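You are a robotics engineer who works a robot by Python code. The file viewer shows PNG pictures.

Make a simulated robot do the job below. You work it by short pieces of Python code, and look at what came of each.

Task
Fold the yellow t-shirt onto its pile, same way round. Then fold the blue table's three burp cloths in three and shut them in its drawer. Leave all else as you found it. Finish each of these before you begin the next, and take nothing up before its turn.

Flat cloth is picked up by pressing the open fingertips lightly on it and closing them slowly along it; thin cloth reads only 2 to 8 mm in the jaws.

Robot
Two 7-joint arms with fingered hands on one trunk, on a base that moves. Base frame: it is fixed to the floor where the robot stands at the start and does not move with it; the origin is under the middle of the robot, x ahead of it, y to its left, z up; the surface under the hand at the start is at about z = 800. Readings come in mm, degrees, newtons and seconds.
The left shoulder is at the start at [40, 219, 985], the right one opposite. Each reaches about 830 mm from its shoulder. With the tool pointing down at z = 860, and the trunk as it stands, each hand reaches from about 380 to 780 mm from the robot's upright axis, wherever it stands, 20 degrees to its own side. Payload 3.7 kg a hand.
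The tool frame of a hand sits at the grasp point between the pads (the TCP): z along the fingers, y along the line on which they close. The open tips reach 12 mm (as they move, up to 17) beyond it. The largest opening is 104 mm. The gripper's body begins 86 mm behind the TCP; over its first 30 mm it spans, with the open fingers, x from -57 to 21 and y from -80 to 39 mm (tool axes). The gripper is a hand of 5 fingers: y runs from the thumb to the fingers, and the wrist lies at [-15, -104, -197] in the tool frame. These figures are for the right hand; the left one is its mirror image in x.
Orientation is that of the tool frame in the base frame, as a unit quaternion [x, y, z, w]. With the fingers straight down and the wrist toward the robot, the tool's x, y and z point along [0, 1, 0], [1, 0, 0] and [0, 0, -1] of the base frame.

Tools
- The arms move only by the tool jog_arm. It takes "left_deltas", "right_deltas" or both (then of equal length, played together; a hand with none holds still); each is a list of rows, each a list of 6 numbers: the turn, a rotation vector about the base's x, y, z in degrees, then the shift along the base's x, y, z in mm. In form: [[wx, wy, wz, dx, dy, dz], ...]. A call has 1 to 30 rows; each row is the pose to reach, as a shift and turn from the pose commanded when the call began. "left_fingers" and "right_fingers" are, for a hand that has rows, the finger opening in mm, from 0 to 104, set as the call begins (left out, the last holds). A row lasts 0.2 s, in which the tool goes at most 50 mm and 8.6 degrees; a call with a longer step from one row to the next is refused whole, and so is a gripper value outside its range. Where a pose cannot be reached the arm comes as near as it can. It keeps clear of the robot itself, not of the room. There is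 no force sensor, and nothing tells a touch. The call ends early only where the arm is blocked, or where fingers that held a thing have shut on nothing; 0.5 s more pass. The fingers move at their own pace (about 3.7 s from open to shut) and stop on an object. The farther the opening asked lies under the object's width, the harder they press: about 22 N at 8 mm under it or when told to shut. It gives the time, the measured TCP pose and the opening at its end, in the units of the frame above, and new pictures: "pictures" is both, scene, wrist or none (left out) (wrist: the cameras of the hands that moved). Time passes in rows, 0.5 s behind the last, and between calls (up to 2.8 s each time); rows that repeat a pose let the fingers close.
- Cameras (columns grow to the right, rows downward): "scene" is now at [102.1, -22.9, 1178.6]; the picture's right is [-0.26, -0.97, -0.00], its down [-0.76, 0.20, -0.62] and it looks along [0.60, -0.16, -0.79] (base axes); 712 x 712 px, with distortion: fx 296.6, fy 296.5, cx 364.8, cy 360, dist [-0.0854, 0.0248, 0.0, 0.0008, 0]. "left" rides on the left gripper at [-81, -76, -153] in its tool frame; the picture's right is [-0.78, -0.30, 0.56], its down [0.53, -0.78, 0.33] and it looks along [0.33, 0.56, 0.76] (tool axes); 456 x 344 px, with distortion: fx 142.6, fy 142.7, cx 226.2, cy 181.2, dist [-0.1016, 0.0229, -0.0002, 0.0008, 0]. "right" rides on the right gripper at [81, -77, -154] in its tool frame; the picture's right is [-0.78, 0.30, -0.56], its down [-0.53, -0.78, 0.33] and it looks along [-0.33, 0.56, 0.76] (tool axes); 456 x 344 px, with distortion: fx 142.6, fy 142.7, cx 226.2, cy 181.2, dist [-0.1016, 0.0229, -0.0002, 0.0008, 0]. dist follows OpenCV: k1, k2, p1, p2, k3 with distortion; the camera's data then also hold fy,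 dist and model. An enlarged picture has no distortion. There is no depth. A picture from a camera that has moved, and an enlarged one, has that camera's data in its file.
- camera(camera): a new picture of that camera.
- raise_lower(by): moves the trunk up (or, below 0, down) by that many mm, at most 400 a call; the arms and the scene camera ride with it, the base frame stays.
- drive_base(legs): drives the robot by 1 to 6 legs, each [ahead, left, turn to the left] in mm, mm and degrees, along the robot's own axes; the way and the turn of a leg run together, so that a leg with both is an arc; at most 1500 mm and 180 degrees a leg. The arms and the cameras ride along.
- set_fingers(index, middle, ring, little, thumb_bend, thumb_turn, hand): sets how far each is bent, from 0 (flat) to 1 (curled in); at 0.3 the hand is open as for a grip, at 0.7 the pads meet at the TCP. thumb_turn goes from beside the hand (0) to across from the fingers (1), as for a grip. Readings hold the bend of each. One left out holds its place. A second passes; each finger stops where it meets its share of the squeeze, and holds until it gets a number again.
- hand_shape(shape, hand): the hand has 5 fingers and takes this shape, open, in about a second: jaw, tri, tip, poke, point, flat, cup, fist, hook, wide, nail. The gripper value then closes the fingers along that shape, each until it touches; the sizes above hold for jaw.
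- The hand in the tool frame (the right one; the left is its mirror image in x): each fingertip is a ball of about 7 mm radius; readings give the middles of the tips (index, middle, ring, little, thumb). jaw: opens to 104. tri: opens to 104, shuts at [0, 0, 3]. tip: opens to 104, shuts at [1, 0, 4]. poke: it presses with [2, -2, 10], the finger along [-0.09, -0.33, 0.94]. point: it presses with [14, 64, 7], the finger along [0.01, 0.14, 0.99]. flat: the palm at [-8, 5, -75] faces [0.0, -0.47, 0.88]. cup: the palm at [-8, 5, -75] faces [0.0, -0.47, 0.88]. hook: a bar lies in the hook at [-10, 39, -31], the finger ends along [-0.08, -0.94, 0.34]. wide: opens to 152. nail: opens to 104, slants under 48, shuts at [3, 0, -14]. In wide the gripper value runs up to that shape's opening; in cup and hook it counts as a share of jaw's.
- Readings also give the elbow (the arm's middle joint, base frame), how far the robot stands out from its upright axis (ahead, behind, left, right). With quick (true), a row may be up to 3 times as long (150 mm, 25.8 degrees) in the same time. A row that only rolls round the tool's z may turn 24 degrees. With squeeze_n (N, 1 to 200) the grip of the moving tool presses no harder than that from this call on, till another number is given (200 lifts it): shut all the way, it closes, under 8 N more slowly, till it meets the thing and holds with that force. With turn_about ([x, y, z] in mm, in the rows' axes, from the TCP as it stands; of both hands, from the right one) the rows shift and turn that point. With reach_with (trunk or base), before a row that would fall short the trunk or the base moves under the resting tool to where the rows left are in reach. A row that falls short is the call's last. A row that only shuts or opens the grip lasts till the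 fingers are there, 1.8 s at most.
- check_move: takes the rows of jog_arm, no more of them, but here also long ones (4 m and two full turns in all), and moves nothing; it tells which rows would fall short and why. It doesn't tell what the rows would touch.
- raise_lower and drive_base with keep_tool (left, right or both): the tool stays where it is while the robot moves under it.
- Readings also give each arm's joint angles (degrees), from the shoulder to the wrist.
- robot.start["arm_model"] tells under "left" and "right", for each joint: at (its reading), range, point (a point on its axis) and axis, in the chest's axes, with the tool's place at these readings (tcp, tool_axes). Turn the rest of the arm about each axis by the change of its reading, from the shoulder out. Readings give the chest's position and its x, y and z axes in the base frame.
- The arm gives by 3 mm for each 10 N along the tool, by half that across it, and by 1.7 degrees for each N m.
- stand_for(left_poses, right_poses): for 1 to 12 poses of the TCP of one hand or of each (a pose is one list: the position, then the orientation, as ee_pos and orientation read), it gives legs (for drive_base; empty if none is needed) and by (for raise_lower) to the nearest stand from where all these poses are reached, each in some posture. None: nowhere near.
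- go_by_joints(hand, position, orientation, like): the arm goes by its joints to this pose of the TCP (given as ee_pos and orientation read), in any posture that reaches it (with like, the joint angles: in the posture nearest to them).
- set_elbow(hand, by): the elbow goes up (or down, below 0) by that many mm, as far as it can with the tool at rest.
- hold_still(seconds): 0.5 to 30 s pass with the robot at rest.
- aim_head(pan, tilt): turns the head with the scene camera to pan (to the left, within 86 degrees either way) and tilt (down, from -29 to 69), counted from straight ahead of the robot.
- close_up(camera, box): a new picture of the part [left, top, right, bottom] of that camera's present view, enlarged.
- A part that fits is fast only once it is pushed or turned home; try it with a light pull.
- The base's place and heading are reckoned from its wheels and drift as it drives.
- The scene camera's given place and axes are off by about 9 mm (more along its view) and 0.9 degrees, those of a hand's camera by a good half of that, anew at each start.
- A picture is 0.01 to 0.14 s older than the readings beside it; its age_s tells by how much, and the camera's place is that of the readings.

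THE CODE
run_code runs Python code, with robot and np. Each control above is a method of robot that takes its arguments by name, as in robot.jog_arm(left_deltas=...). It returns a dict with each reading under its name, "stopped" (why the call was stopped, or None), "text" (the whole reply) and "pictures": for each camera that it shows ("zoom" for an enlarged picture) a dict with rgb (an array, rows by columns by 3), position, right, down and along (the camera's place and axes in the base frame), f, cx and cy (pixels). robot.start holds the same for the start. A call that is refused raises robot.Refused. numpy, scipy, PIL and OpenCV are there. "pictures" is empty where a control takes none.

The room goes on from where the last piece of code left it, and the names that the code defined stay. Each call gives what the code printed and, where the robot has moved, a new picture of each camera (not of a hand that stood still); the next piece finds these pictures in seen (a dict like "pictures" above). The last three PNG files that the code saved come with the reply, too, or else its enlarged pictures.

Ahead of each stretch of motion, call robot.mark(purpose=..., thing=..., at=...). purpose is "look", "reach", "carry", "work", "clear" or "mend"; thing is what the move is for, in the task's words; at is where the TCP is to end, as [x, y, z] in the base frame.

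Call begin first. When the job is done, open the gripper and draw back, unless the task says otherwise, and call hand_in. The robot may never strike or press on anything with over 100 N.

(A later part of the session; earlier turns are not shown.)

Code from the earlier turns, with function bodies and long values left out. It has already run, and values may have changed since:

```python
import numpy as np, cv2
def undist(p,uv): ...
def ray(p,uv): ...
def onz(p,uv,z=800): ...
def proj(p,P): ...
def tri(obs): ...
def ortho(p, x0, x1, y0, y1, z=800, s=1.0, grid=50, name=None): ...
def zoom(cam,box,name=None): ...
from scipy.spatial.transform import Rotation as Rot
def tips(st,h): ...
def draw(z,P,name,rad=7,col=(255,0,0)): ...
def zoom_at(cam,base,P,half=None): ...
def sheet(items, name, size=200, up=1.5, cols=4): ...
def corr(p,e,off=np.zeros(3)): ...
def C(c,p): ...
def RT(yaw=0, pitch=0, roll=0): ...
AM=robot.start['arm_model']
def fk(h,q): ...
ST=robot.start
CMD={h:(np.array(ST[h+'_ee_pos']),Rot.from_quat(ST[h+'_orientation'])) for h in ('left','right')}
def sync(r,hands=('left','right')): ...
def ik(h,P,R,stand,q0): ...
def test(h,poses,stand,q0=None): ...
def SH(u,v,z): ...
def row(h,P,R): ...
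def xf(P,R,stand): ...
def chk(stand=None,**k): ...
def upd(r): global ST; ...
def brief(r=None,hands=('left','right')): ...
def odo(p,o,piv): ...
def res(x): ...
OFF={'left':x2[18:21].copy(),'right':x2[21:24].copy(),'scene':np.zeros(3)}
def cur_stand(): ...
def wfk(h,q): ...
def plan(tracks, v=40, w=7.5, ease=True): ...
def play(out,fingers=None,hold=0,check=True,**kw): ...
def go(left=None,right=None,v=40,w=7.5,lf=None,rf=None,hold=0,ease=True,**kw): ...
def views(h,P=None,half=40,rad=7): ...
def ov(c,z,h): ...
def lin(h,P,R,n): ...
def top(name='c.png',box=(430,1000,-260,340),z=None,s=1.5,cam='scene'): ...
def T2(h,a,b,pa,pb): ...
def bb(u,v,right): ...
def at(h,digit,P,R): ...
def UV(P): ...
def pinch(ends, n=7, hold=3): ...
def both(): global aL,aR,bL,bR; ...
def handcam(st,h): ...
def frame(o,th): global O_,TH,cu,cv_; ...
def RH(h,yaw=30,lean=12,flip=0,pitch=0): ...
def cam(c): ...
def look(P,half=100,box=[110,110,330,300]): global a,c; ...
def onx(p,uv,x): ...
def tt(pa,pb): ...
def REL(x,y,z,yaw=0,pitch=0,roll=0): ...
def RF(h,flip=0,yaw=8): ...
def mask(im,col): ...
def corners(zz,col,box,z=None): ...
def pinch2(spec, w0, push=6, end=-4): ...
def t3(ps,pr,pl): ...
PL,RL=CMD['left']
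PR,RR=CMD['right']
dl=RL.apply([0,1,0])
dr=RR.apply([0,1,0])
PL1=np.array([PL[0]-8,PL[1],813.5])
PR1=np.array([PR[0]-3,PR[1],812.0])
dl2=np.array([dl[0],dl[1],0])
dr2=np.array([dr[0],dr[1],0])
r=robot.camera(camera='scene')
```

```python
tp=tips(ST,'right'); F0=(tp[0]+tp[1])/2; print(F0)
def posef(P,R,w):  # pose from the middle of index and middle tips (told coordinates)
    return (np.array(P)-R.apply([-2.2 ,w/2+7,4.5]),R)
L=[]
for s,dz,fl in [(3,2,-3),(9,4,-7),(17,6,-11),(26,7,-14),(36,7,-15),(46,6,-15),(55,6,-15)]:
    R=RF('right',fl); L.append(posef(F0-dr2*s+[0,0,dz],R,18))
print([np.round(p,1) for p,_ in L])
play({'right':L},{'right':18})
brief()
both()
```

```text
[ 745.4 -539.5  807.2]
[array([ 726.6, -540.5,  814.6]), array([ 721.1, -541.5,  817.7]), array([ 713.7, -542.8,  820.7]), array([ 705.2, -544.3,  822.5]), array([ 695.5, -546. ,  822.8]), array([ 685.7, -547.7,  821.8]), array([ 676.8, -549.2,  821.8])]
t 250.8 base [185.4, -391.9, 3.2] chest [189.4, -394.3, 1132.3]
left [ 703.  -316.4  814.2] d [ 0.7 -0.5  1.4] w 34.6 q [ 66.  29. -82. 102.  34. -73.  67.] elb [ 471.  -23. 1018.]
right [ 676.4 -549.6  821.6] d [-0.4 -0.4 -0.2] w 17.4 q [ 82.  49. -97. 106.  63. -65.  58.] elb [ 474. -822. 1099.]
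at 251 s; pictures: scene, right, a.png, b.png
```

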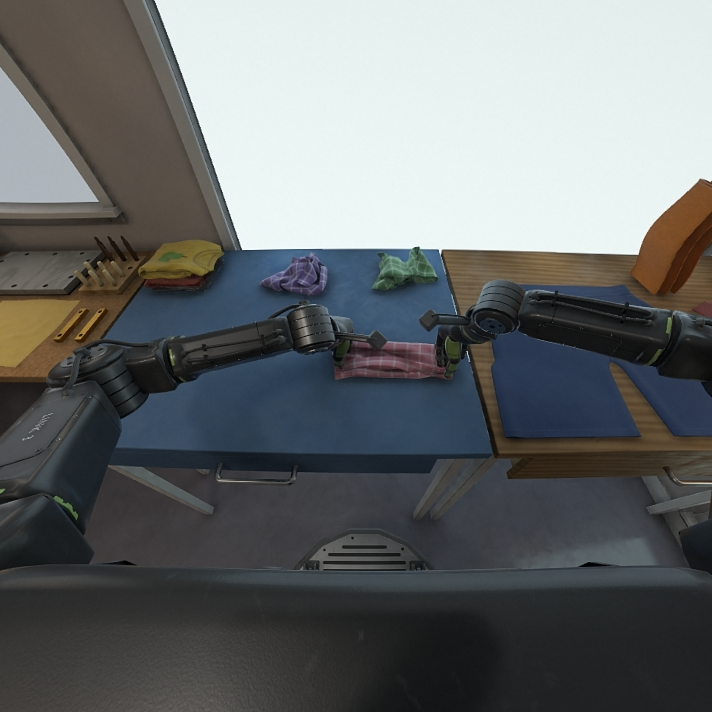

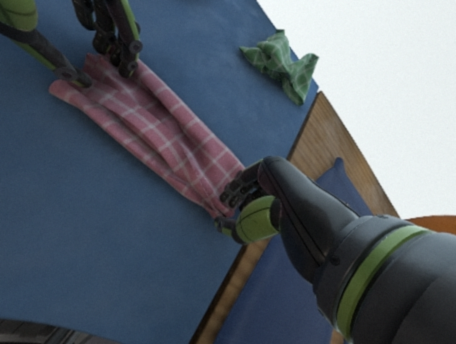

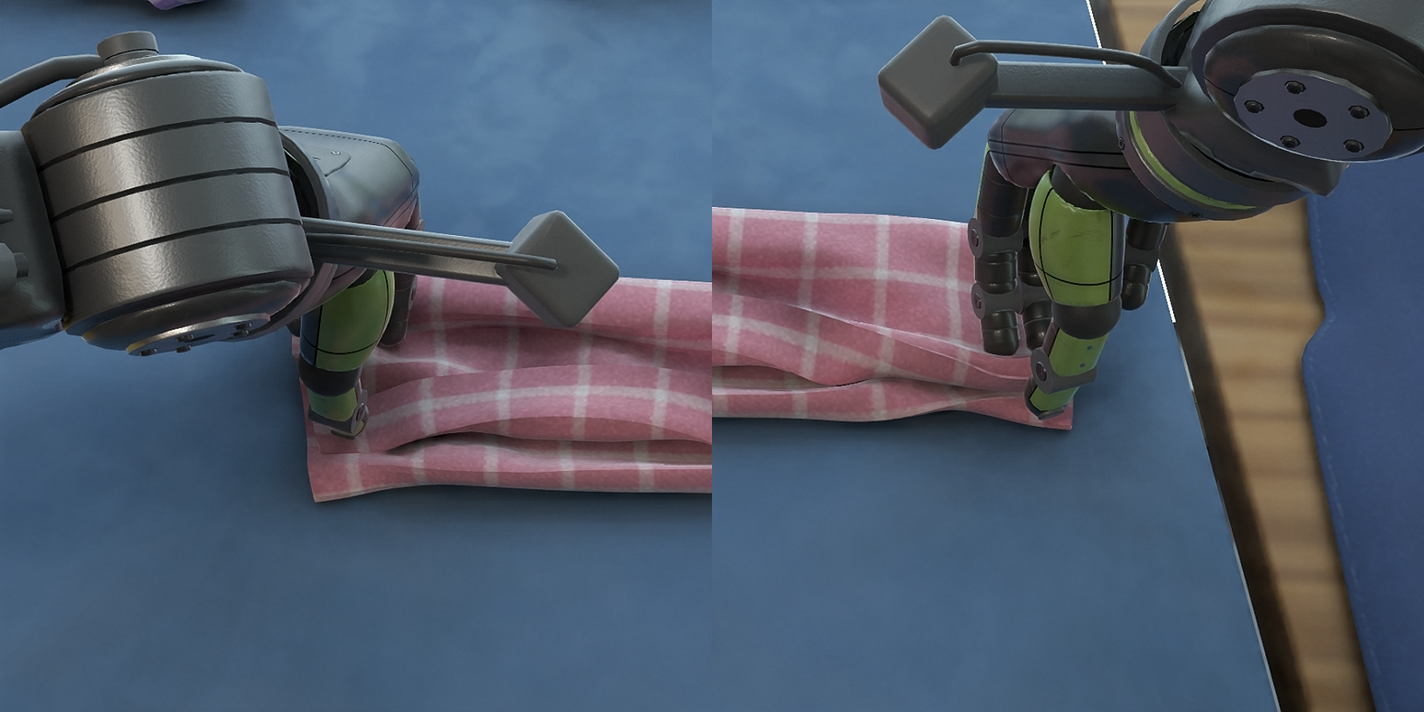

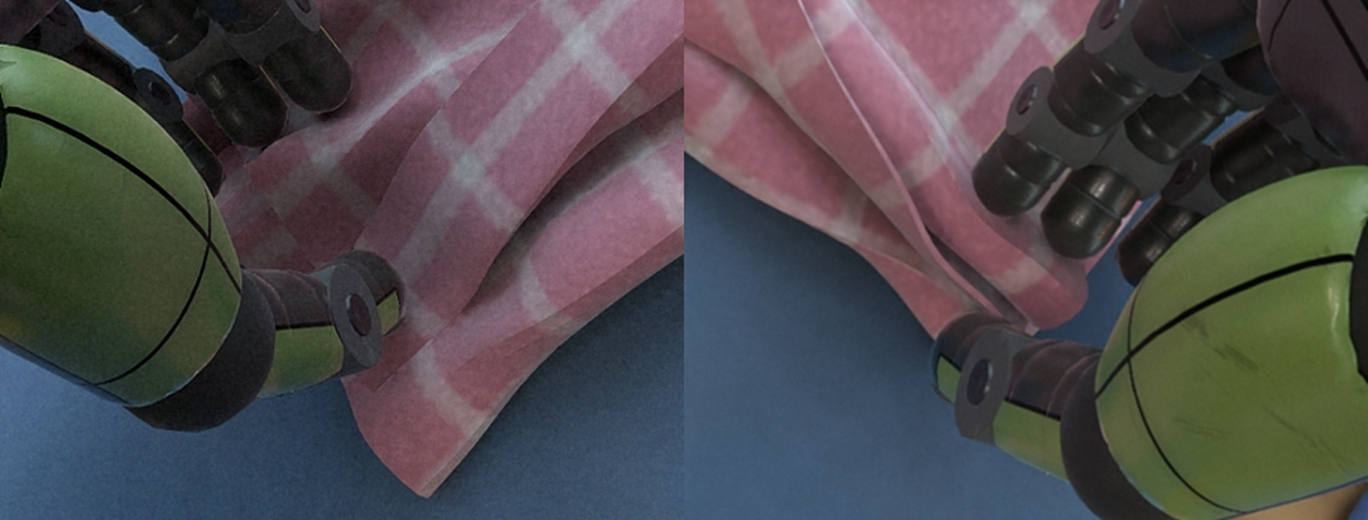

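```python
PL,RL=CMD['left'];PR,RR=CMD['right']
robot.mark(purpose='clear',thing='pink burp cloth',at=(PL+[0,0,40]).tolist())
play({'left':[(PL+[0,0,z],RL) for z in (1.5,2.5,3,4,10,25,40)],'right':[(PR+[-1,0,z],RF('right',f)) for z,f in ((3,-15),(8,-14),(14,-12),(20,-10),(26,-7),(32,-4),(36,-2))]},{'left':52,'right':30})
brief()
zz=top('c.png',box=(600,860,-620,-240),z=805,s=2.5)
both()
```

```text
t 252.8 base [185.4, -391.9, 3.2] chest [189.7, -394.2, 1133.2]
left [ 702.5 -316.2  852.1] d [ 0.2 -0.3 -0.7] w 50.8 q [ 69.  29. -80. 104.  38. -77.  66.] elb [ 476.  -21. 1035.]
right [ 675.4 -549.3  858. ] d [-0.4 -0.1  0.2] w 29.6 q [ 83.  54. -96. 118.  48. -65.  68.] elb [ 455. -843. 1108.]
at 253 s; pictures: scene, right, left, c.png, a.png, b.png
```

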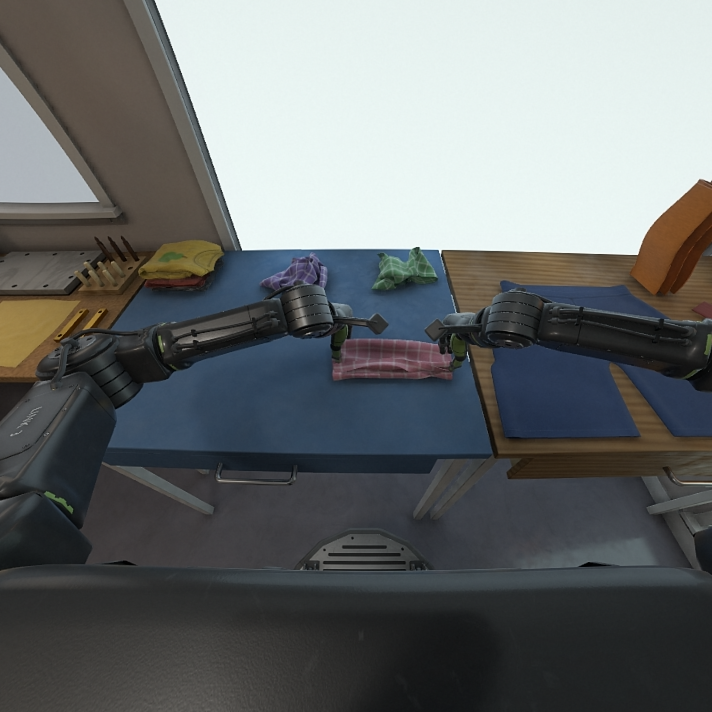

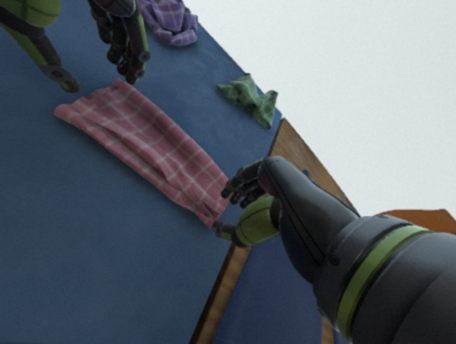

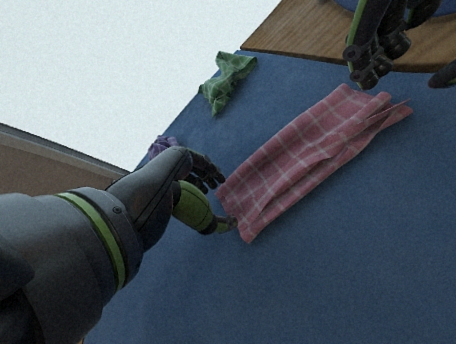

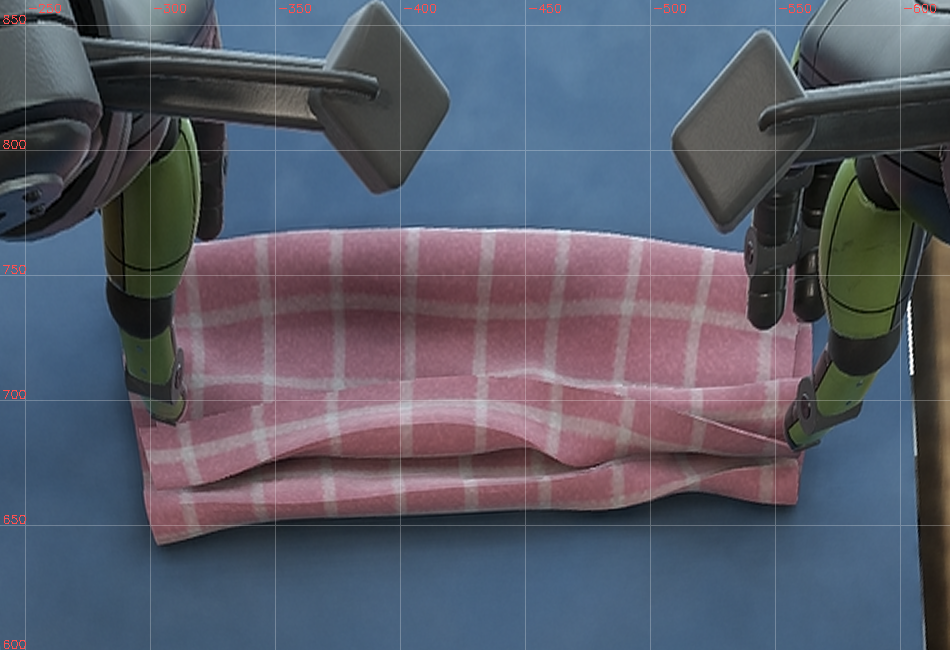

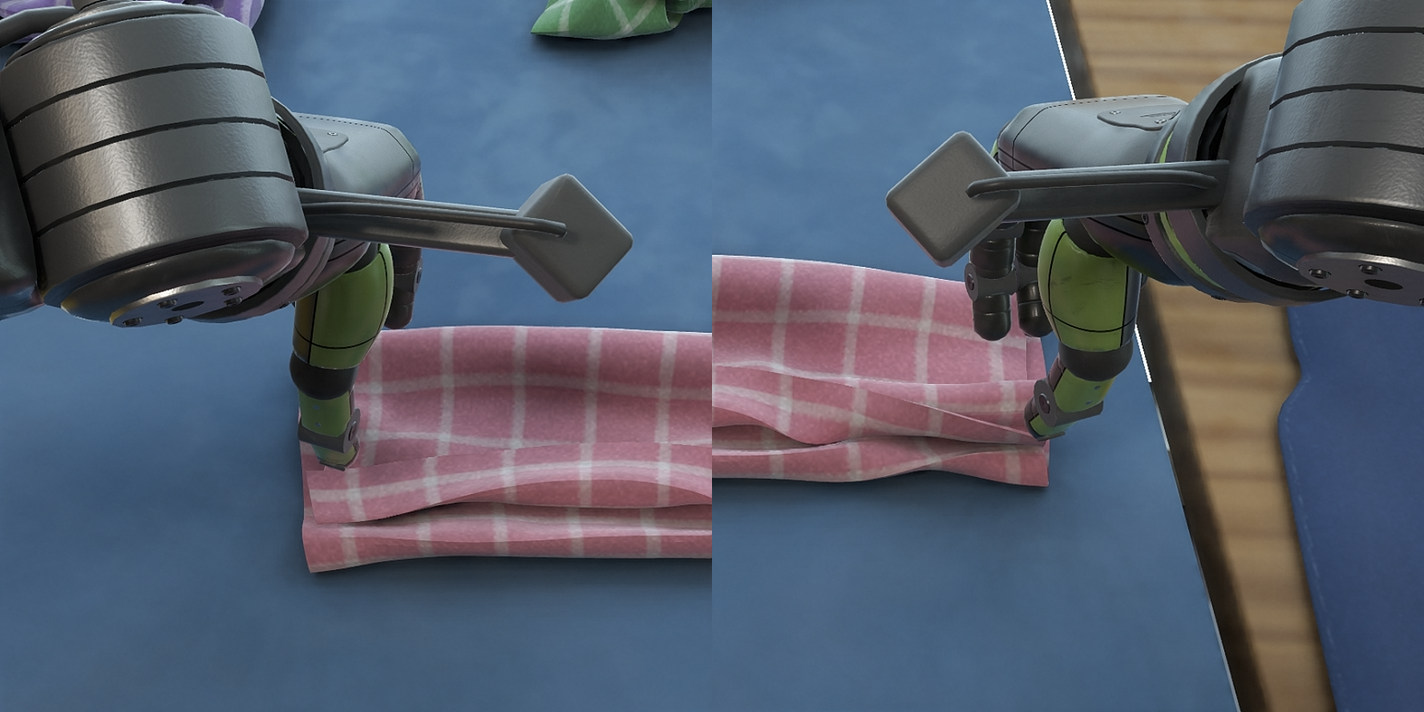

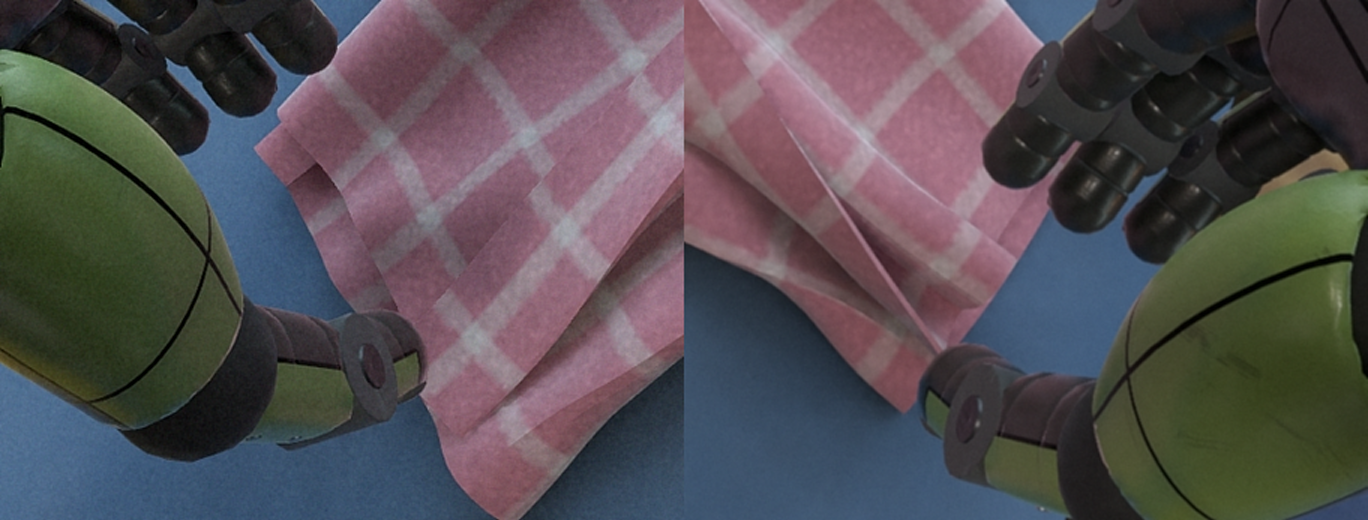

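```python
from PIL import Image
b=cam('scene')
g1=C('scene',zoom('scene',[362,228,448,314]))
Image.fromarray(g1['rgb']).resize((1200,1200),Image.LANCZOS).save('a.png'); print(g1['rgb'].shape)
```

```text
(712, 712, 3)
at 253 s; pictures: a.png
```

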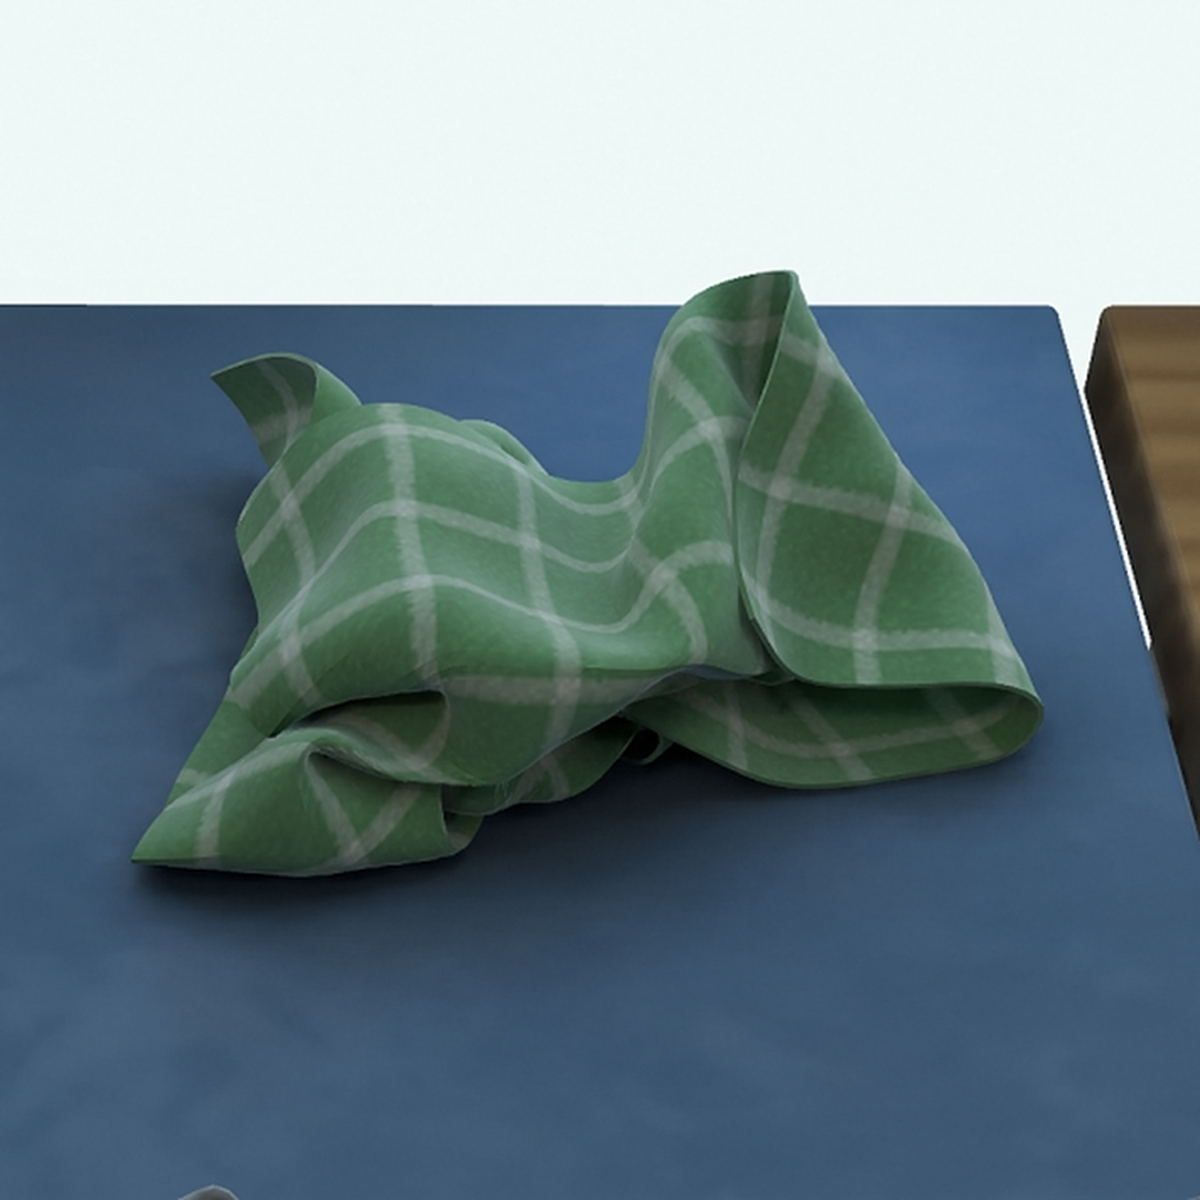

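```python
G=np.array([1030,-460,825.])
zs={}
for h in ['left','right']:
    b=cam(h); zs[h]=C(h,zoom_at(h,b,G,44))
im=np.vstack([cv2.resize(zs[h]['rgb'],None,fx=2,fy=2,interpolation=cv2.INTER_CUBIC) for h in ['left','right']])
Image.fromarray(im).save('b.png'); print(im.shape, [zs[h]['position'] for h in zs], g1['position'])
```

```text
(1388, 912, 3) [array([ 600.2, -388.1, 1005.1]), array([ 594.4, -476.7, 1013.8])] [ 285.3 -391.7 1331.7]
at 253 s; pictures: b.png
```

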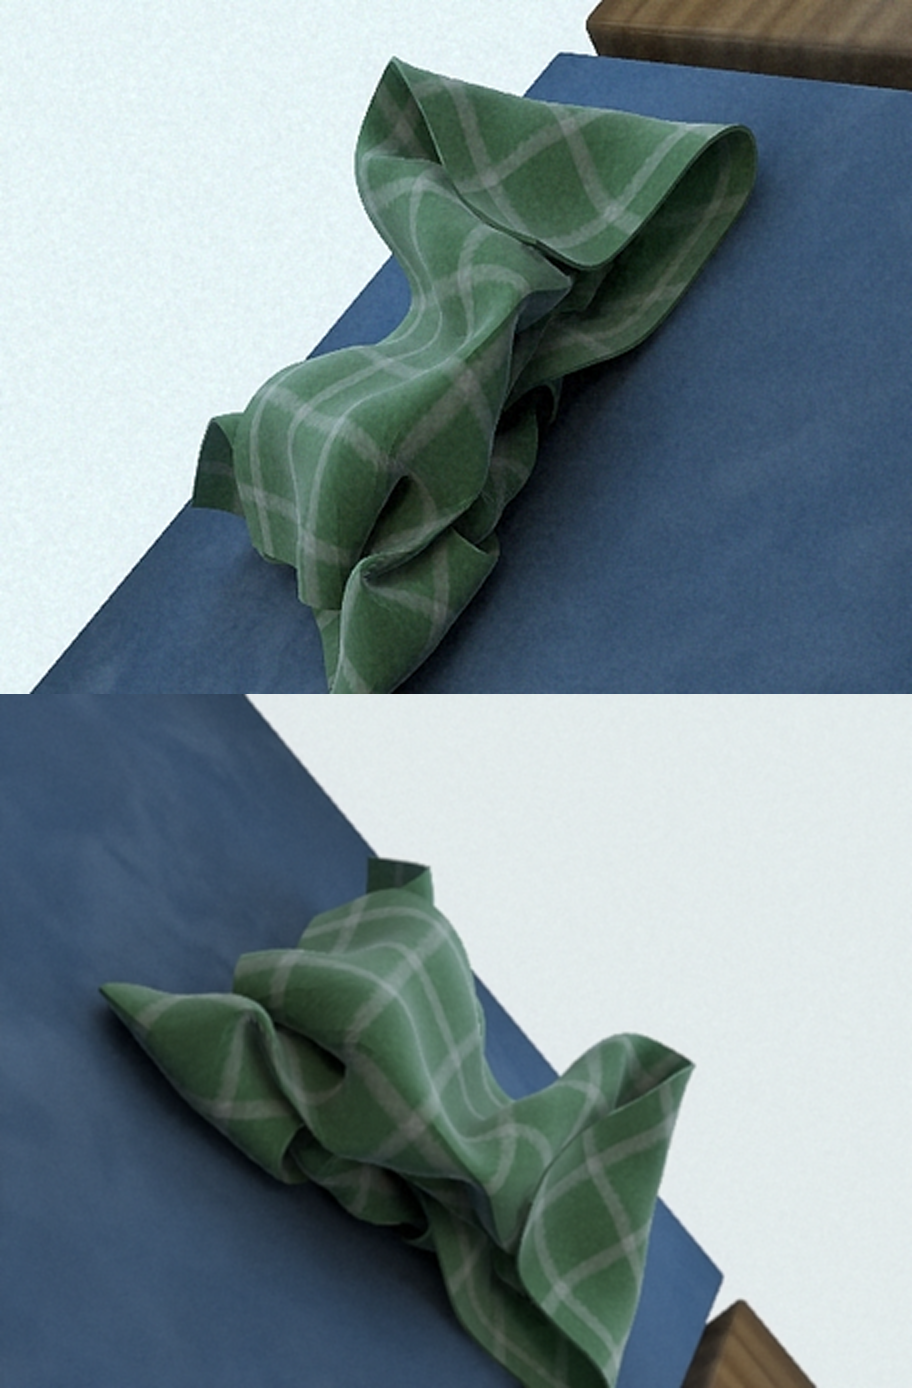

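```python
def t3(s=None,l=None,r=None):
    o=[]
    if s: o.append((g1,(np.array(s)+.5)*712/1200-.5))
    if l: o.append((zs['left'],(np.array(l)+.5)/2-.5))
    if r: o.append((zs['right'],(np.array([r[0],r[1]-694])+.5)/2-.5))
    return tri(o)
for n,a in dict(G1=dict(s=(133,860),r=(100,988)),G1cross=dict(s=(212,800),r=(170,995)),G1b=dict(s=(350,862),l=(438,622),r=(228,1112)),
   G1ridge=dict(s=(320,750),l=(368,577),r=(262,1015)),
   G2tip=dict(s=(742,590),l=(522,242),r=(537,1215)),A2B1=dict(s=(865,640),l=(610,212),r=(570,1288)),A3B1=dict(s=(998,642),l=(695,130),r=(620,1355)),
   A2edge=dict(s=(864,683),l=(625,235),r=(548,1312)),A1B2=dict(s=(780,490),l=(490,178),r=(592,1165)),A2B2=dict(s=(900,515),l=(562,130),r=(628,1222)),
   peak=dict(s=(795,273),l=(394,58),r=(693,1065)),G3=dict(s=(210,376),l=(192,507),r=(368,858)),low=dict(s=(865,782),l=(690,255)),bulge=dict(s=(775,670),l=(568,283),r=(510,1250))).items(): print(n,*t3(**a))
```

```text
G1 [ 985.5 -370.8  784.1] [1.1, 1.1]
G1cross [ 991.1 -387.3  796.1] [1.0, 1.0]
G1b [ 987.9 -417.3  787.5] [4.0, 4.4, 3.6]
G1ridge [ 991.2 -409.2  812.6] [3.1, 3.5, 3.2]
G2tip [1044.7 -504.2  817.1] [4.9, 5.8, 7.2]
A2B1 [1042.7 -530.2  807.7] [3.8, 4.2, 5.5]
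A3B1 [1042.6 -559.6  806.5] [3.2, 2.5, 4.6]
A2edge [1037.8 -530.5  800.5] [3.9, 5.6, 5.8]
A1B2 [1059.8 -508.5  831.9] [2.6, 4.1, 4.2]
A2B2 [1057.  -532.   828.6] [2.4, 3.3, 1.9]
peak [1099.5 -510.5  859.2] [2.6, 3.9, 4.4]
G3 [1144.5 -382.2  803.8] [2.8, 5.2, 4.4]
low [ 978.6 -521.   815.3] [1.1, 1.1]
bulge [1033.  -508.3  806.1] [3.0, 5.1, 3.9]
at 253 s; pictures: none, as the robot has not moved
```

```python
print(cur_stand())
```

```text
(189.7, -394.2, np.float64(3.2103417595715085), 149.0)
at 253 s; pictures: none, as the robot has not moved
```

```python
def camp(h,P,R): return np.array(P)+R.apply([-81 if h=='left' else 81,-77,-154])
def wrp(h,P,R): return np.array(P)+R.apply([15 if h=='left' else -15,-104,-197])
S1=(261,-402,3.2,149)
q=test('right',[((940,-528,870),RT(5,40)),((1010,-528,828),RT(5,40)),((1010,-528,828),RT(5,55)),((1000,-580,900),RT(45,25)),((980,-590,950),RT(80,15)),((900,-570,1200),RT(80,25))],S1)
ql=test('left',[((890,-290,860),RT(-40,25)),((965,-378,812),RT(-40,25)),((940,-340,950),RT(-30,20)),((900,-330,1200),RT(-30,25))],S1)
S2=(175,-135,2.7,149)
q=test('right',[((800,-255,1200),RT(80,25)),((520,-255,1060),RT(80,15)),((650,-255,930),RT(80,15)),((520,-255,812),RT(80,5))],S2,q)
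ql=test('left',[((800,-15,1200),RT(-30,25)),((520,-15,1060),RT(-30,15)),((650,-15,930),RT(-30,15)),((520,-15,812),RT(-30,15))],S2,ql)
print(AM['right']['range'])
print(camp('right',(1010,-528,828),RT(5,40)),wrp('right',(1010,-528,828),RT(5,40)),camp('left',(890,-290,860),RT(-40,25)),camp('left',(965,-378,812),RT(-40,25)))
```

```text
right [ 940 -528  870] [ 52.  36. -67.  89. -14. -46.  81.] err 0.0 elbow [ 537. -776.  975.]
right [1010 -528  828] [ 50.  22. -58.  62. -21. -29.  78.] err 0.0 elbow [ 555. -709.  952.]
right [1010 -528  828] [ 43.  18. -50.  56. -71. -27. 116.] err 0.0 elbow [ 535. -691.  920.]
right [1000 -580  900] [ 73.  30. -69.  38. -58.  42. 119.] err 0.0 elbow [ 594. -744. 1060.]
right [ 980 -590  950] [ 87.  17. -69.   8. -58.  82.  91.] err 46.0 elbow [ 624. -677. 1124.]
right [ 900 -570 1200] [108.  19. -63.   8. -57.  98. 109.] err 7.2 elbow [ 605. -685. 1237.]
left [ 890 -290  860] [ 57.  33. -62.  79.  70. -31.  -9.] err 0.0 elbow [514.  -9. 991.]
left [ 965 -378  812] [ 61.   6. -58.  40.  83. -27. -36.] err 0.0 elbow [ 568. -146.  989.]
left [ 940 -340  950] [ 70.  19. -61.  70.  53. -47.  13.] err 0.0 elbow [ 572.  -75. 1040.]
left [ 900 -330 1200] [ 97.  24. -62.  74.  70. -62.  18.] err 0.0 elbow [ 575.  -53. 1181.]
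right [ 800 -255 1200] [107.  24. -79.  29. -41.  86. 118.] err 0.0 elbow [ 512. -449. 1225.]
right [ 520 -255 1060] [106.  73. -88. 128. -55.  52. 154.] err 0.0 elbow [ 344. -643. 1165.]
right [ 650 -255  930] [ 83.  58. -88. 101. -56.  47. 129.] err 0.0 elbow [ 419. -601. 1113.]
right [ 520 -255  812] [ 46.  64. -68. 124. -97.  46. 153.] err 0.0 elbow [ 355. -622. 1032.]
left [ 800  -15 1200] [ 98.  32. -63.  80.  75. -62.  16.] err 0.0 elbow [ 469.  255. 1179.]
left [ 520  -15 1060] [ 78.  52. -48. 144.  70. -85.  53.] err 11.6 elbow [ 397.  337. 1102.]
left [650 -15 930] [ 61.  50. -65. 123.  45. -60.  41.] err 0.0 elbow [ 388.  327. 1037.]
left [520 -15 812] [ 26.  56. -63. 140.  10. -57.  51.] err 0.0 elbow [284. 345. 967.]
[[-66.0, 170.0], [-23.0, 147.0], [-147.0, 147.0], [2.0, 144.0], [-164.0, 164.0], [-115.0, 115.0], [-172.0, 172.0]]
[ 845.6 -461.1  896.5] [ 805.8 -560.9  912.1] [ 734.6 -265.4  967. ] [ 809.6 -353.4  919. ]
at 253 s; pictures: none, as the robot has not moved
```

```python
def RW(yaw,pitch,phi): return RT(yaw,pitch)*Rot.from_euler('z',-phi,degrees=True)
for yaw,pit,phi in [(5,45,90),(0,45,130),(0,60,150),(15,60,110),(0,70,170)]:
    print('---',yaw,pit,phi)
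    q=np.array([50,22,-58,62,-21,-29,78.])
    q=test('right',[((1000-k*15,-540-k*8,850+k*30),RW(5+(yaw-5)*k/3,40+(pit-40)*k/3,phi*k/3)) for k in (1,2,3)]+[((900,-570,1200),RW(yaw,pit,phi))],S1,q)
    q=test('right',[(P,RW(yaw,pit,phi)) for P in [(800,-255,1200),(560,-255,1060),(690,-255,930),(560,-255,812)]],S2,q)
```

```text
--- 5 45 90
right [ 985 -548  880] [ 64.  39. -77.  73.   4. -15.  51.] err 0.0 elbow [ 557. -788. 1026.]
right [ 970 -556  910] [  87.   42. -107.   72.  -28.    7.   80.] err 0.0 elbow [ 570. -801. 1117.]
right [ 955 -564  940] [ 83.  42. -86.  68. -63.  39.  82.] err 0.0 elbow [ 569. -801. 1105.]
right [ 900 -570 1200] [108.  44. -78.  71. -68.  64. 102.] err 0.0 elbow [ 552. -809. 1213.]
right [ 800 -255 1200] [108.  40. -77.  76. -72.  62. 111.] err 0.0 elbow [ 474. -529. 1216.]
right [ 560 -255 1060] [ 81.  71. -59. 143. -98.  55. 151.] err 0.0 elbow [ 357. -639. 1127.]
right [ 690 -255  930] [  50.   55.  -51.  117. -111.   48.  126.] err 0.0 elbow [ 392. -595. 1019.]
right [ 560 -255  812] [  -8.   37.  -14.  134. -132.   56.  107.] err 0.0 elbow [ 216. -539.  878.]
--- 0 45 130
right [ 985 -548  880] [ 76.  39. -94.  71.   6.  -7.  51.] err 0.0 elbow [ 571. -789. 1069.]
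right [ 970 -556  910] [ 82.  39. -91.  64. -61.  32.  85.] err 0.0 elbow [ 580. -785. 1100.]
right [ 955 -564  940] [ 88.  31. -85.  55. -76.  64.  62.] err 0.0 elbow [ 601. -749. 1125.]
right [ 900 -570 1200] [117.  29. -89.  51. -64.  87.  69.] err 0.0 elbow [ 574. -742. 1264.]
right [ 800 -255 1200] [117.  27. -89.  56. -64.  84.  76.] err 0.0 elbow [ 489. -462. 1269.]
right [ 560 -255 1060] [108.  59. -82. 133. -79.  70. 120.] err 0.0 elbow [ 406. -604. 1194.]
right [ 690 -255  930] [ 83.  51. -83. 110. -96.  60. 101.] err 0.0 elbow [ 450. -573. 1110.]
right [ 560 -255  812] [  43.   57.  -67.  132. -129.   61.  113.] err 0.0 elbow [ 371. -599. 1001.]
--- 0 60 150
right [ 985 -548  880] [ 73.  40. -91.  70. -15.  -3.  61.] err 0.0 elbow [ 566. -791. 1057.]
right [ 970 -556  910] [ 79.  40. -86.  67. -70.  32.  75.] err 0.0 elbow [ 574. -791. 1087.]
right [ 955 -564  940] [ 87.  35. -87.  70. -94.  59.  59.] err 0.0 elbow [ 591. -769. 1123.]
right [ 900 -570 1200] [117.  34. -88.  68. -77.  82.  60.] err 0.0 elbow [ 563. -766. 1260.]
right [ 800 -255 1200] [118.  30. -90.  71. -77.  80.  67.] err 0.0 elbow [ 481. -479. 1270.]
right [ 560 -255 1060] [113.  54. -86. 140. -90.  76. 113.] err 0.0 elbow [ 422. -586. 1214.]
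right [ 690 -255  930] [  84.   49.  -87.  118. -114.   65.   97.] err 0.0 elbow [ 457. -566. 1114.]
right [ 560 -255  812] [  45.   52.  -77.  137. -149.   72.  107.] err 0.0 elbow [ 386. -583.  990.]
--- 15 60 110
right [ 985 -548  880] [ 64.  40. -78.  70. -17.  -4.  64.] err 0.0 elbow [ 554. -792. 1024.]
right [ 970 -556  910] [ 70.  42. -77.  66. -46.  26.  62.] err 0.0 elbow [ 557. -802. 1053.]
right [ 955 -564  940] [ 75.  42. -73.  66. -66.  48.  47.] err 0.0 elbow [ 565. -800. 1077.]
right [ 900 -570 1200] [105.  45. -74.  71. -64.  69.  69.] err 0.0 elbow [ 553. -813. 1201.]
right [ 800 -255 1200] [105.  41. -74.  76. -68.  65.  76.] err 0.0 elbow [ 473. -535. 1204.]
right [ 560 -255 1060] [ 86.  75. -67. 143. -89.  49. 112.] err 0.0 elbow [ 337. -648. 1135.]
right [ 690 -255  930] [ 63.  61. -69. 116. -98.  38.  89.] err 0.0 elbow [ 390. -612. 1064.]
right [ 560 -255  812] [  -1.   55.  -29.  132. -126.   40.   84.] err 0.0 elbow [ 251. -605.  945.]
--- 0 70 170
right [ 985 -548  880] [ 70.  40. -87.  69. -30.   2.  67.] err 0.0 elbow [ 564. -792. 1050.]
right [ 970 -556  910] [ 78.  40. -84.  69. -80.  35.  69.] err 0.0 elbow [ 573. -791. 1083.]
right [ 955 -564  940] [  89.   35.  -93.   79. -113.   60.   60.] err 0.0 elbow [ 592. -767. 1127.]
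right [ 900 -570 1200] [119.  35. -92.  78. -90.  82.  54.] err 0.0 elbow [ 558. -770. 1264.]
right [ 800 -255 1200] [120.  30. -93.  79. -89.  81.  60.] err 0.0 elbow [ 477. -478. 1278.]
right [ 560 -255 1060] [120.  45. -95. 144. -98.  83. 110.] err 0.0 elbow [ 441. -549. 1254.]
right [ 690 -255  930] [  90.   43.  -98.  122. -127.   74.   94.] err 0.0 elbow [ 477. -543. 1131.]
right [ 560 -255  812] [  61.   44. -101.  137. -161.   85.  109.] err 0.0 elbow [ 443. -548. 1016.]
at 253 s; pictures: none, as the robot has not moved
```

```python
robot.mark(purpose='reach',thing='green burp cloth',at=[945,-528,862])
r=robot.drive_base(legs=[[71,-12,0]]); upd(r); sync(r); brief()
PR=np.array([940,-528,866.]);PL=np.array([885,-285,862.])
go(left=[((820,-300,880),RT(-20,12)),(PL,RT(-40,25))],right=[((840,-545,895),RT(8,18)),(PR,RT(3,42))],lf=44,rf=40)
brief()
def shots(Ps,hs=('left','right'),sh=43,hh=40):
    # scene zoom in a.png (1200 px), hand zooms (x2) stacked in b.png
    global g1,zs
    b=cam('scene'); g1=C('scene',zoom_at('scene',b,Ps,sh)); Image.fromarray(g1['rgb']).resize((1200,1200),Image.LANCZOS).save('a.png')
    zs={}
    for h in hs:
        b=cam(h); zs[h]=C(h,zoom_at(h,b,Ps,hh))
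    Image.fromarray(np.vstack([cv2.resize(zs[h]['rgb'],None,fx=2,fy=2,interpolation=cv2.INTER_CUBIC) for h in hs])).save('b.png')
shots(np.array([1000,-460,820.]),sh=50,hh=90)
```

```text
t 254.4 base [254.0, -398.5, 3.4] chest [260.5, -402.5, 1133.3]
left [ 773.4 -323.8  851.9] d [0. 0. 0.] w 51.7 q [ 69.  29. -80. 104.  38. -77.  66.] elb [ 546.  -28. 1035.]
right [ 745.5 -557.1  857.4] d [0. 0. 0.] w 29.6 q [ 83.  54. -96. 118.  48. -65.  68.] elb [ 525. -851. 1107.]
t 257.0 base [253.8, -398.5, 3.4] chest [260.6, -401.6, 1132.6]
left [ 884.8 -285.7  861.9] d [-0.2 -0.7 -0.1] w 43.7 q [ 74.  38. -90.  81.  76. -16.   3.] elb [ 527.   13. 1062.]
right [ 939.7 -527.9  866.7] d [-0.3  0.1  0.7] w 38.6 q [ 66.  37. -90.  89. -17. -53. 100.] elb [ 560. -781. 1025.]
at 257 s; pictures: scene, right, left, a.png, b.png
```

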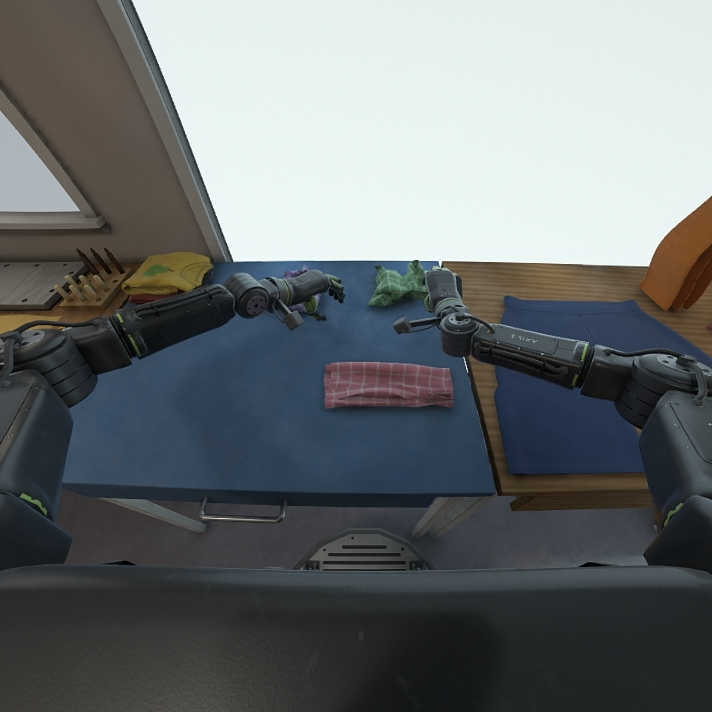

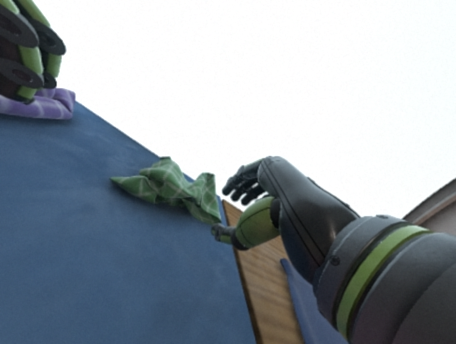

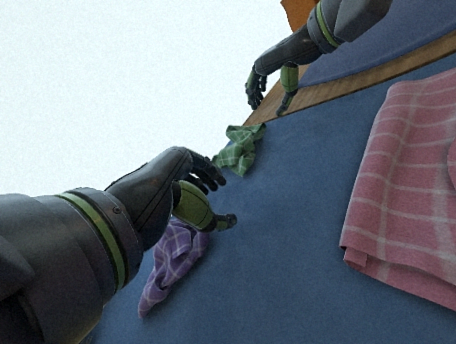

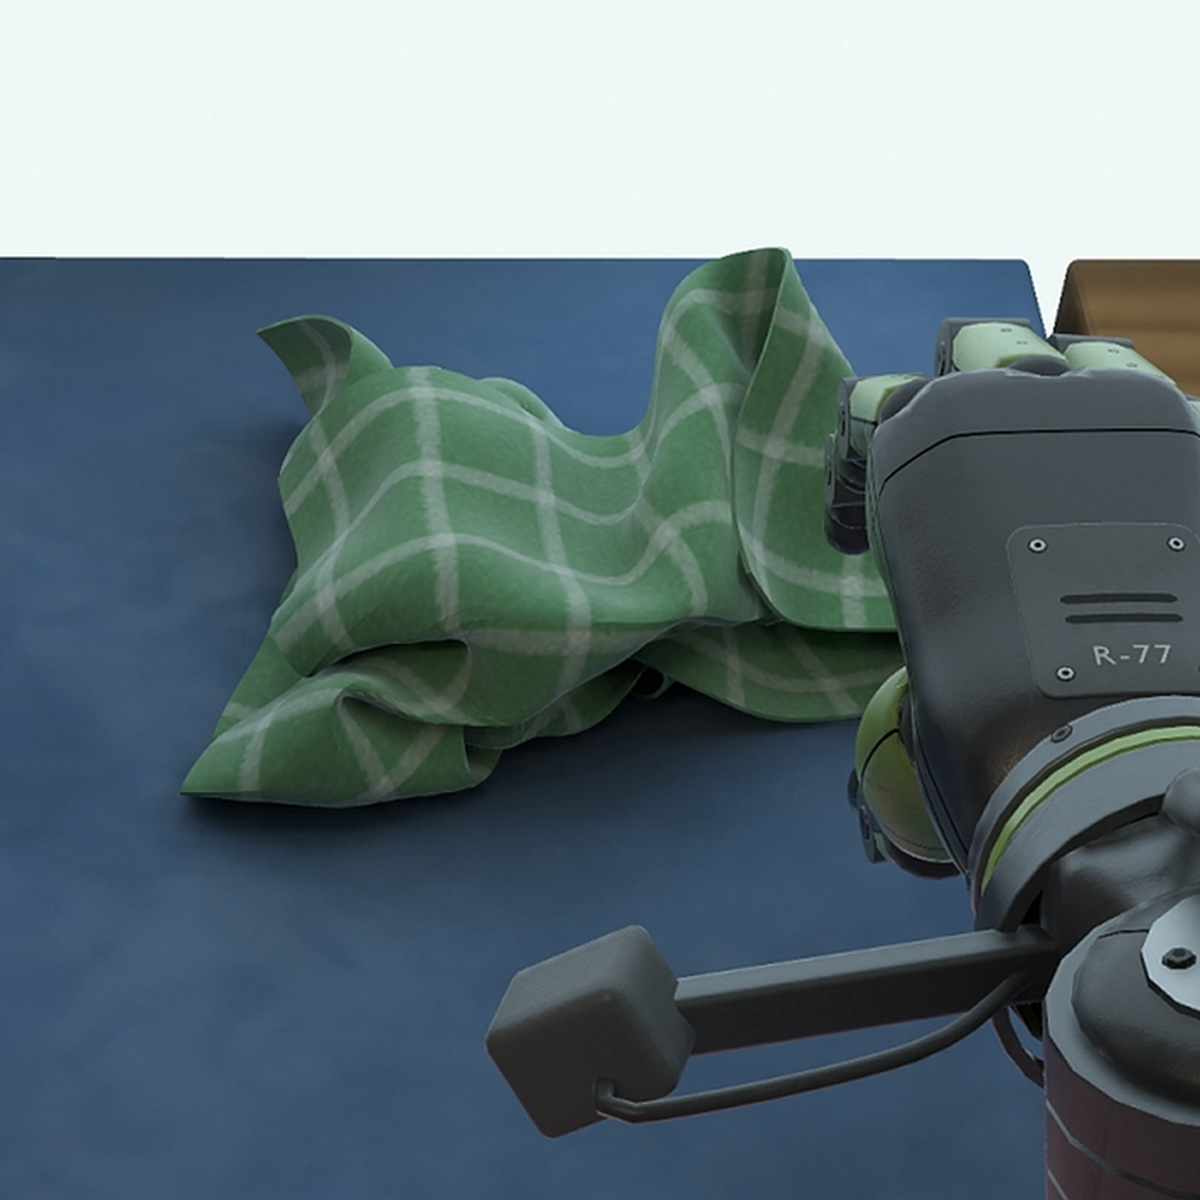

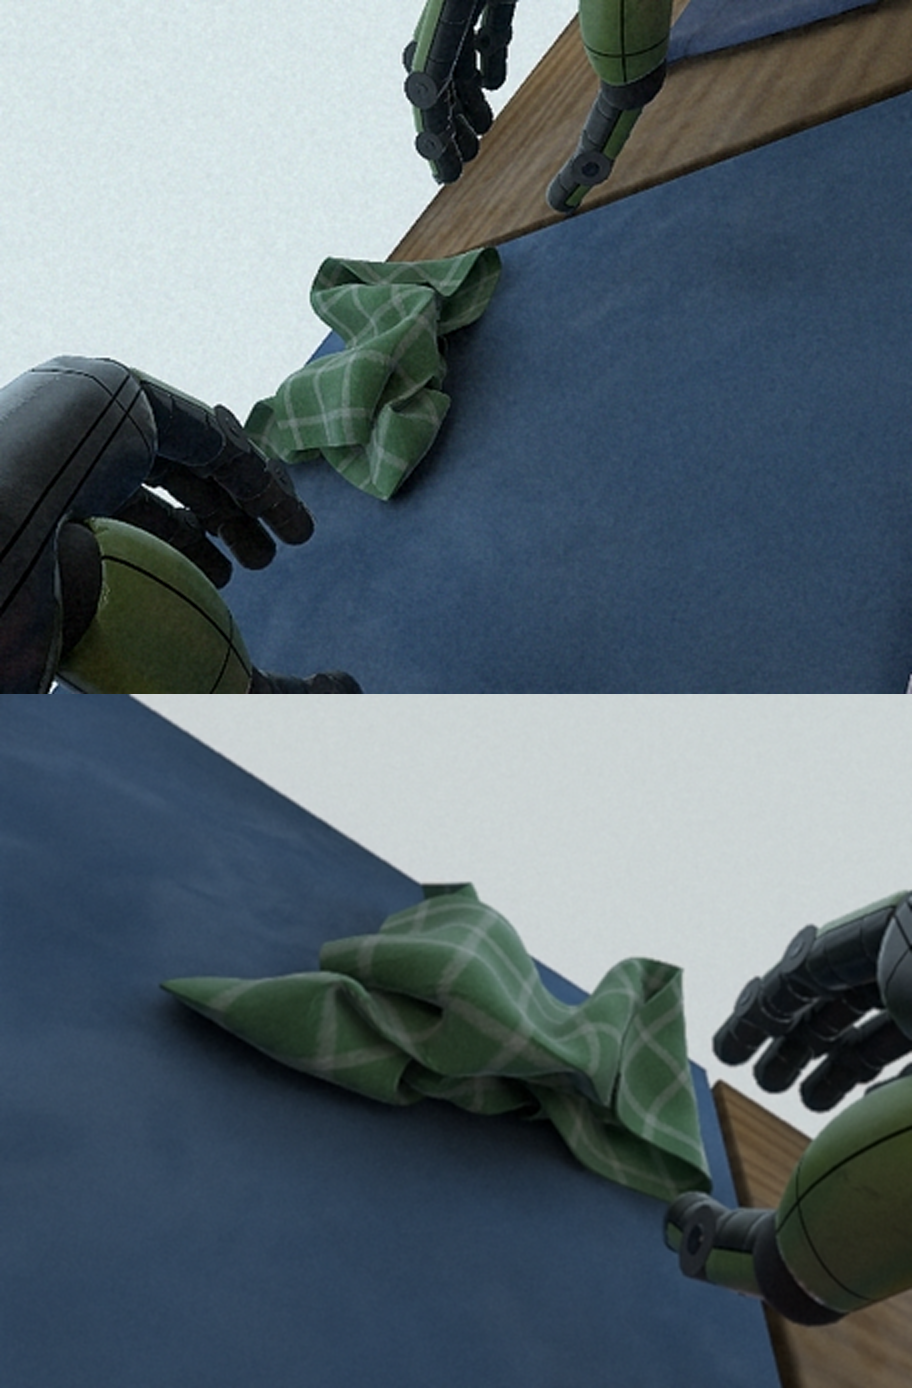

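```python
Ps=np.array([995,-455,818.])
for h,hh in (('left',40),('right',62)):
    b=cam(h); zs[h]=C(h,zoom_at(h,b,Ps,hh))
Image.fromarray(np.vstack([cv2.resize(zs[h]['rgb'],None,fx=2,fy=2,interpolation=cv2.INTER_CUBIC) for h in ('left','right')])).save('b.png')
```

```text
at 257 s; pictures: b.png
```

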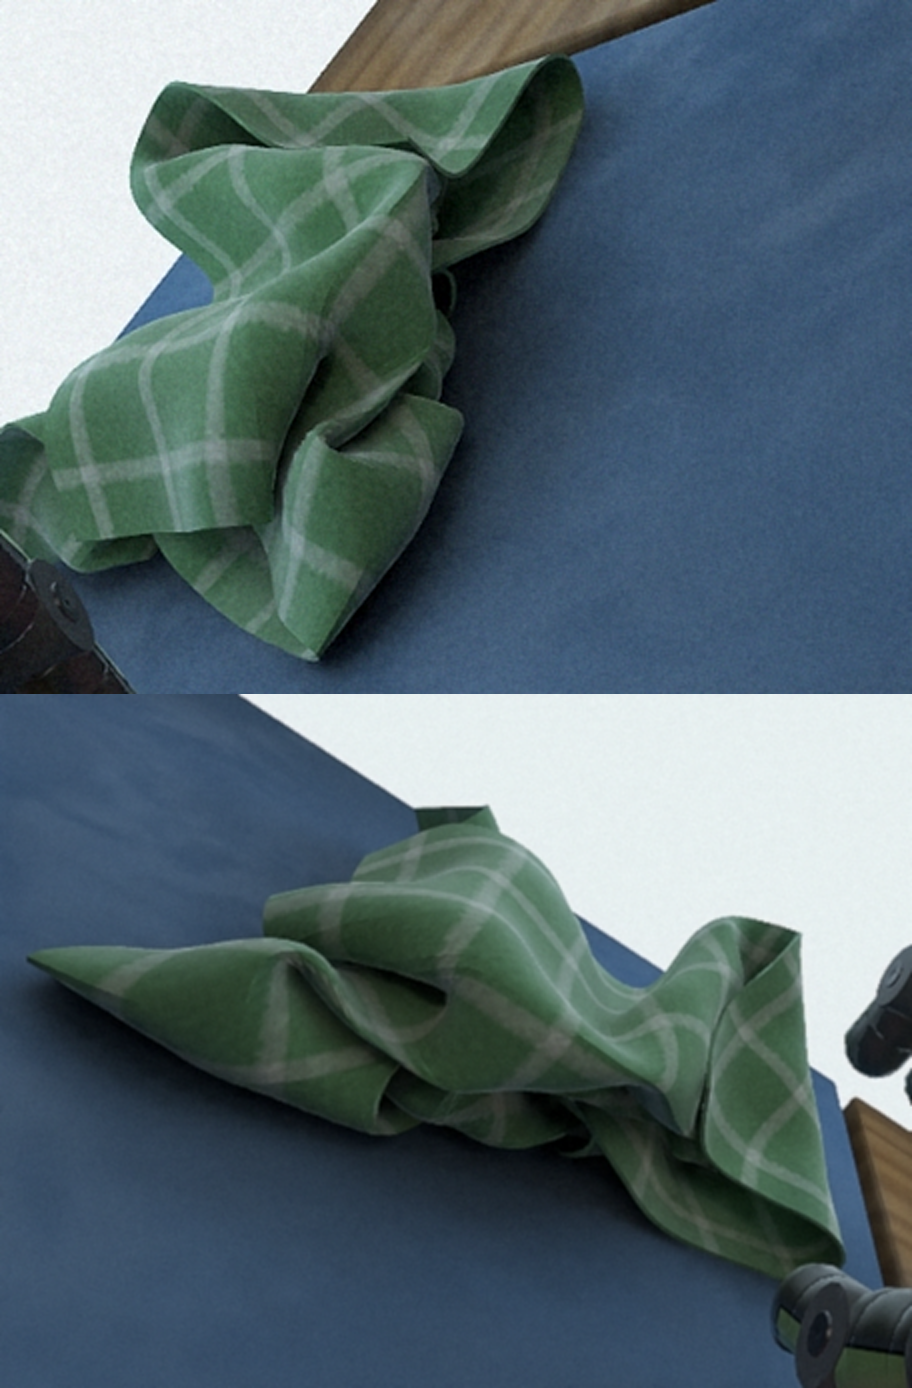

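```python
for n,a in dict(tip=dict(s=(181,793),l=(317,660),r=(27,957)),A2B1=dict(s=(850,588),l=(457,140),r=(755,1160)),A2edge=dict(s=(852,628),l=(478,148),r=(745,1188)),
  A3B1=dict(l=(500,82),r=(815,1205)),apex=dict(l=(565,57),r=(842,1250)),bend=dict(s=(785,620),l=(455,177),r=(708,1160)),
  A1B2=dict(s=(775,450),l=(312,135),r=(747,1022)),peak=dict(s=(785,250),l=(172,82),r=(800,934)),floor=dict(s=(800,722),l=(530,230),r=(670,1238)),
  bulge=dict(s=(765,612),l=(430,160),r=(692,1135)),ridge=dict(s=(345,692),l=(325,445),r=(290,950))).items(): print(n,*t3(**a))
print(np.round(tips(ST,'right'),1))
# hand check: right thumb and index tips as seen by the left camera
w=C('left',zoom_at('left',cam('left'),np.array(ST['right_ee_pos']),40))
im=w['rgb'].copy()
for p in proj(w,tips(ST,'right')+OFF['right']): cv2.circle(im,(int(round(p[0])),int(round(p[1]))),2,(255,0,0),-1)
Image.fromarray(cv2.resize(im,None,fx=2,fy=2,interpolation=cv2.INTER_CUBIC)).save('c.png')
```

```text
tip [ 971.3 -373.   798.2] [4.7, 3.6, 2.6]
A2B1 [1024.4 -526.8  819.5] [3.8, 5.0, 5.6]
A2edge [1018.6 -527.5  814.2] [4.5, 7.0, 6.1]
A3B1 [1042.7 -562.8  811.5] [4.3, 4.3]
apex [1030.6 -574.3  807.8] [3.0, 3.0]
bend [1015.2 -512.4  817.2] [4.6, 5.8, 6.7]
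A1B2 [1043.7 -506.   844.3] [3.8, 4.4, 4.1]
peak [1083.5 -509.   869. ] [4.2, 4.9, 6.3]
floor [1008.9 -517.5  794.1] [4.6, 6.2, 5.1]
bulge [1009.  -504.6  825.5] [4.2, 8.0, 5.9]
ridge [ 975.7 -409.2  825. ] [4.1, 2.9, 2.8]
[[ 960.8 -520.9  882.9]
 [ 962.8 -537.8  881.4]
 [ 962.  -555.1  885.9]
 [ 955.8 -570.   895.3]
 [ 920.9 -529.3  845.5]]
at 257 s; pictures: c.png
```

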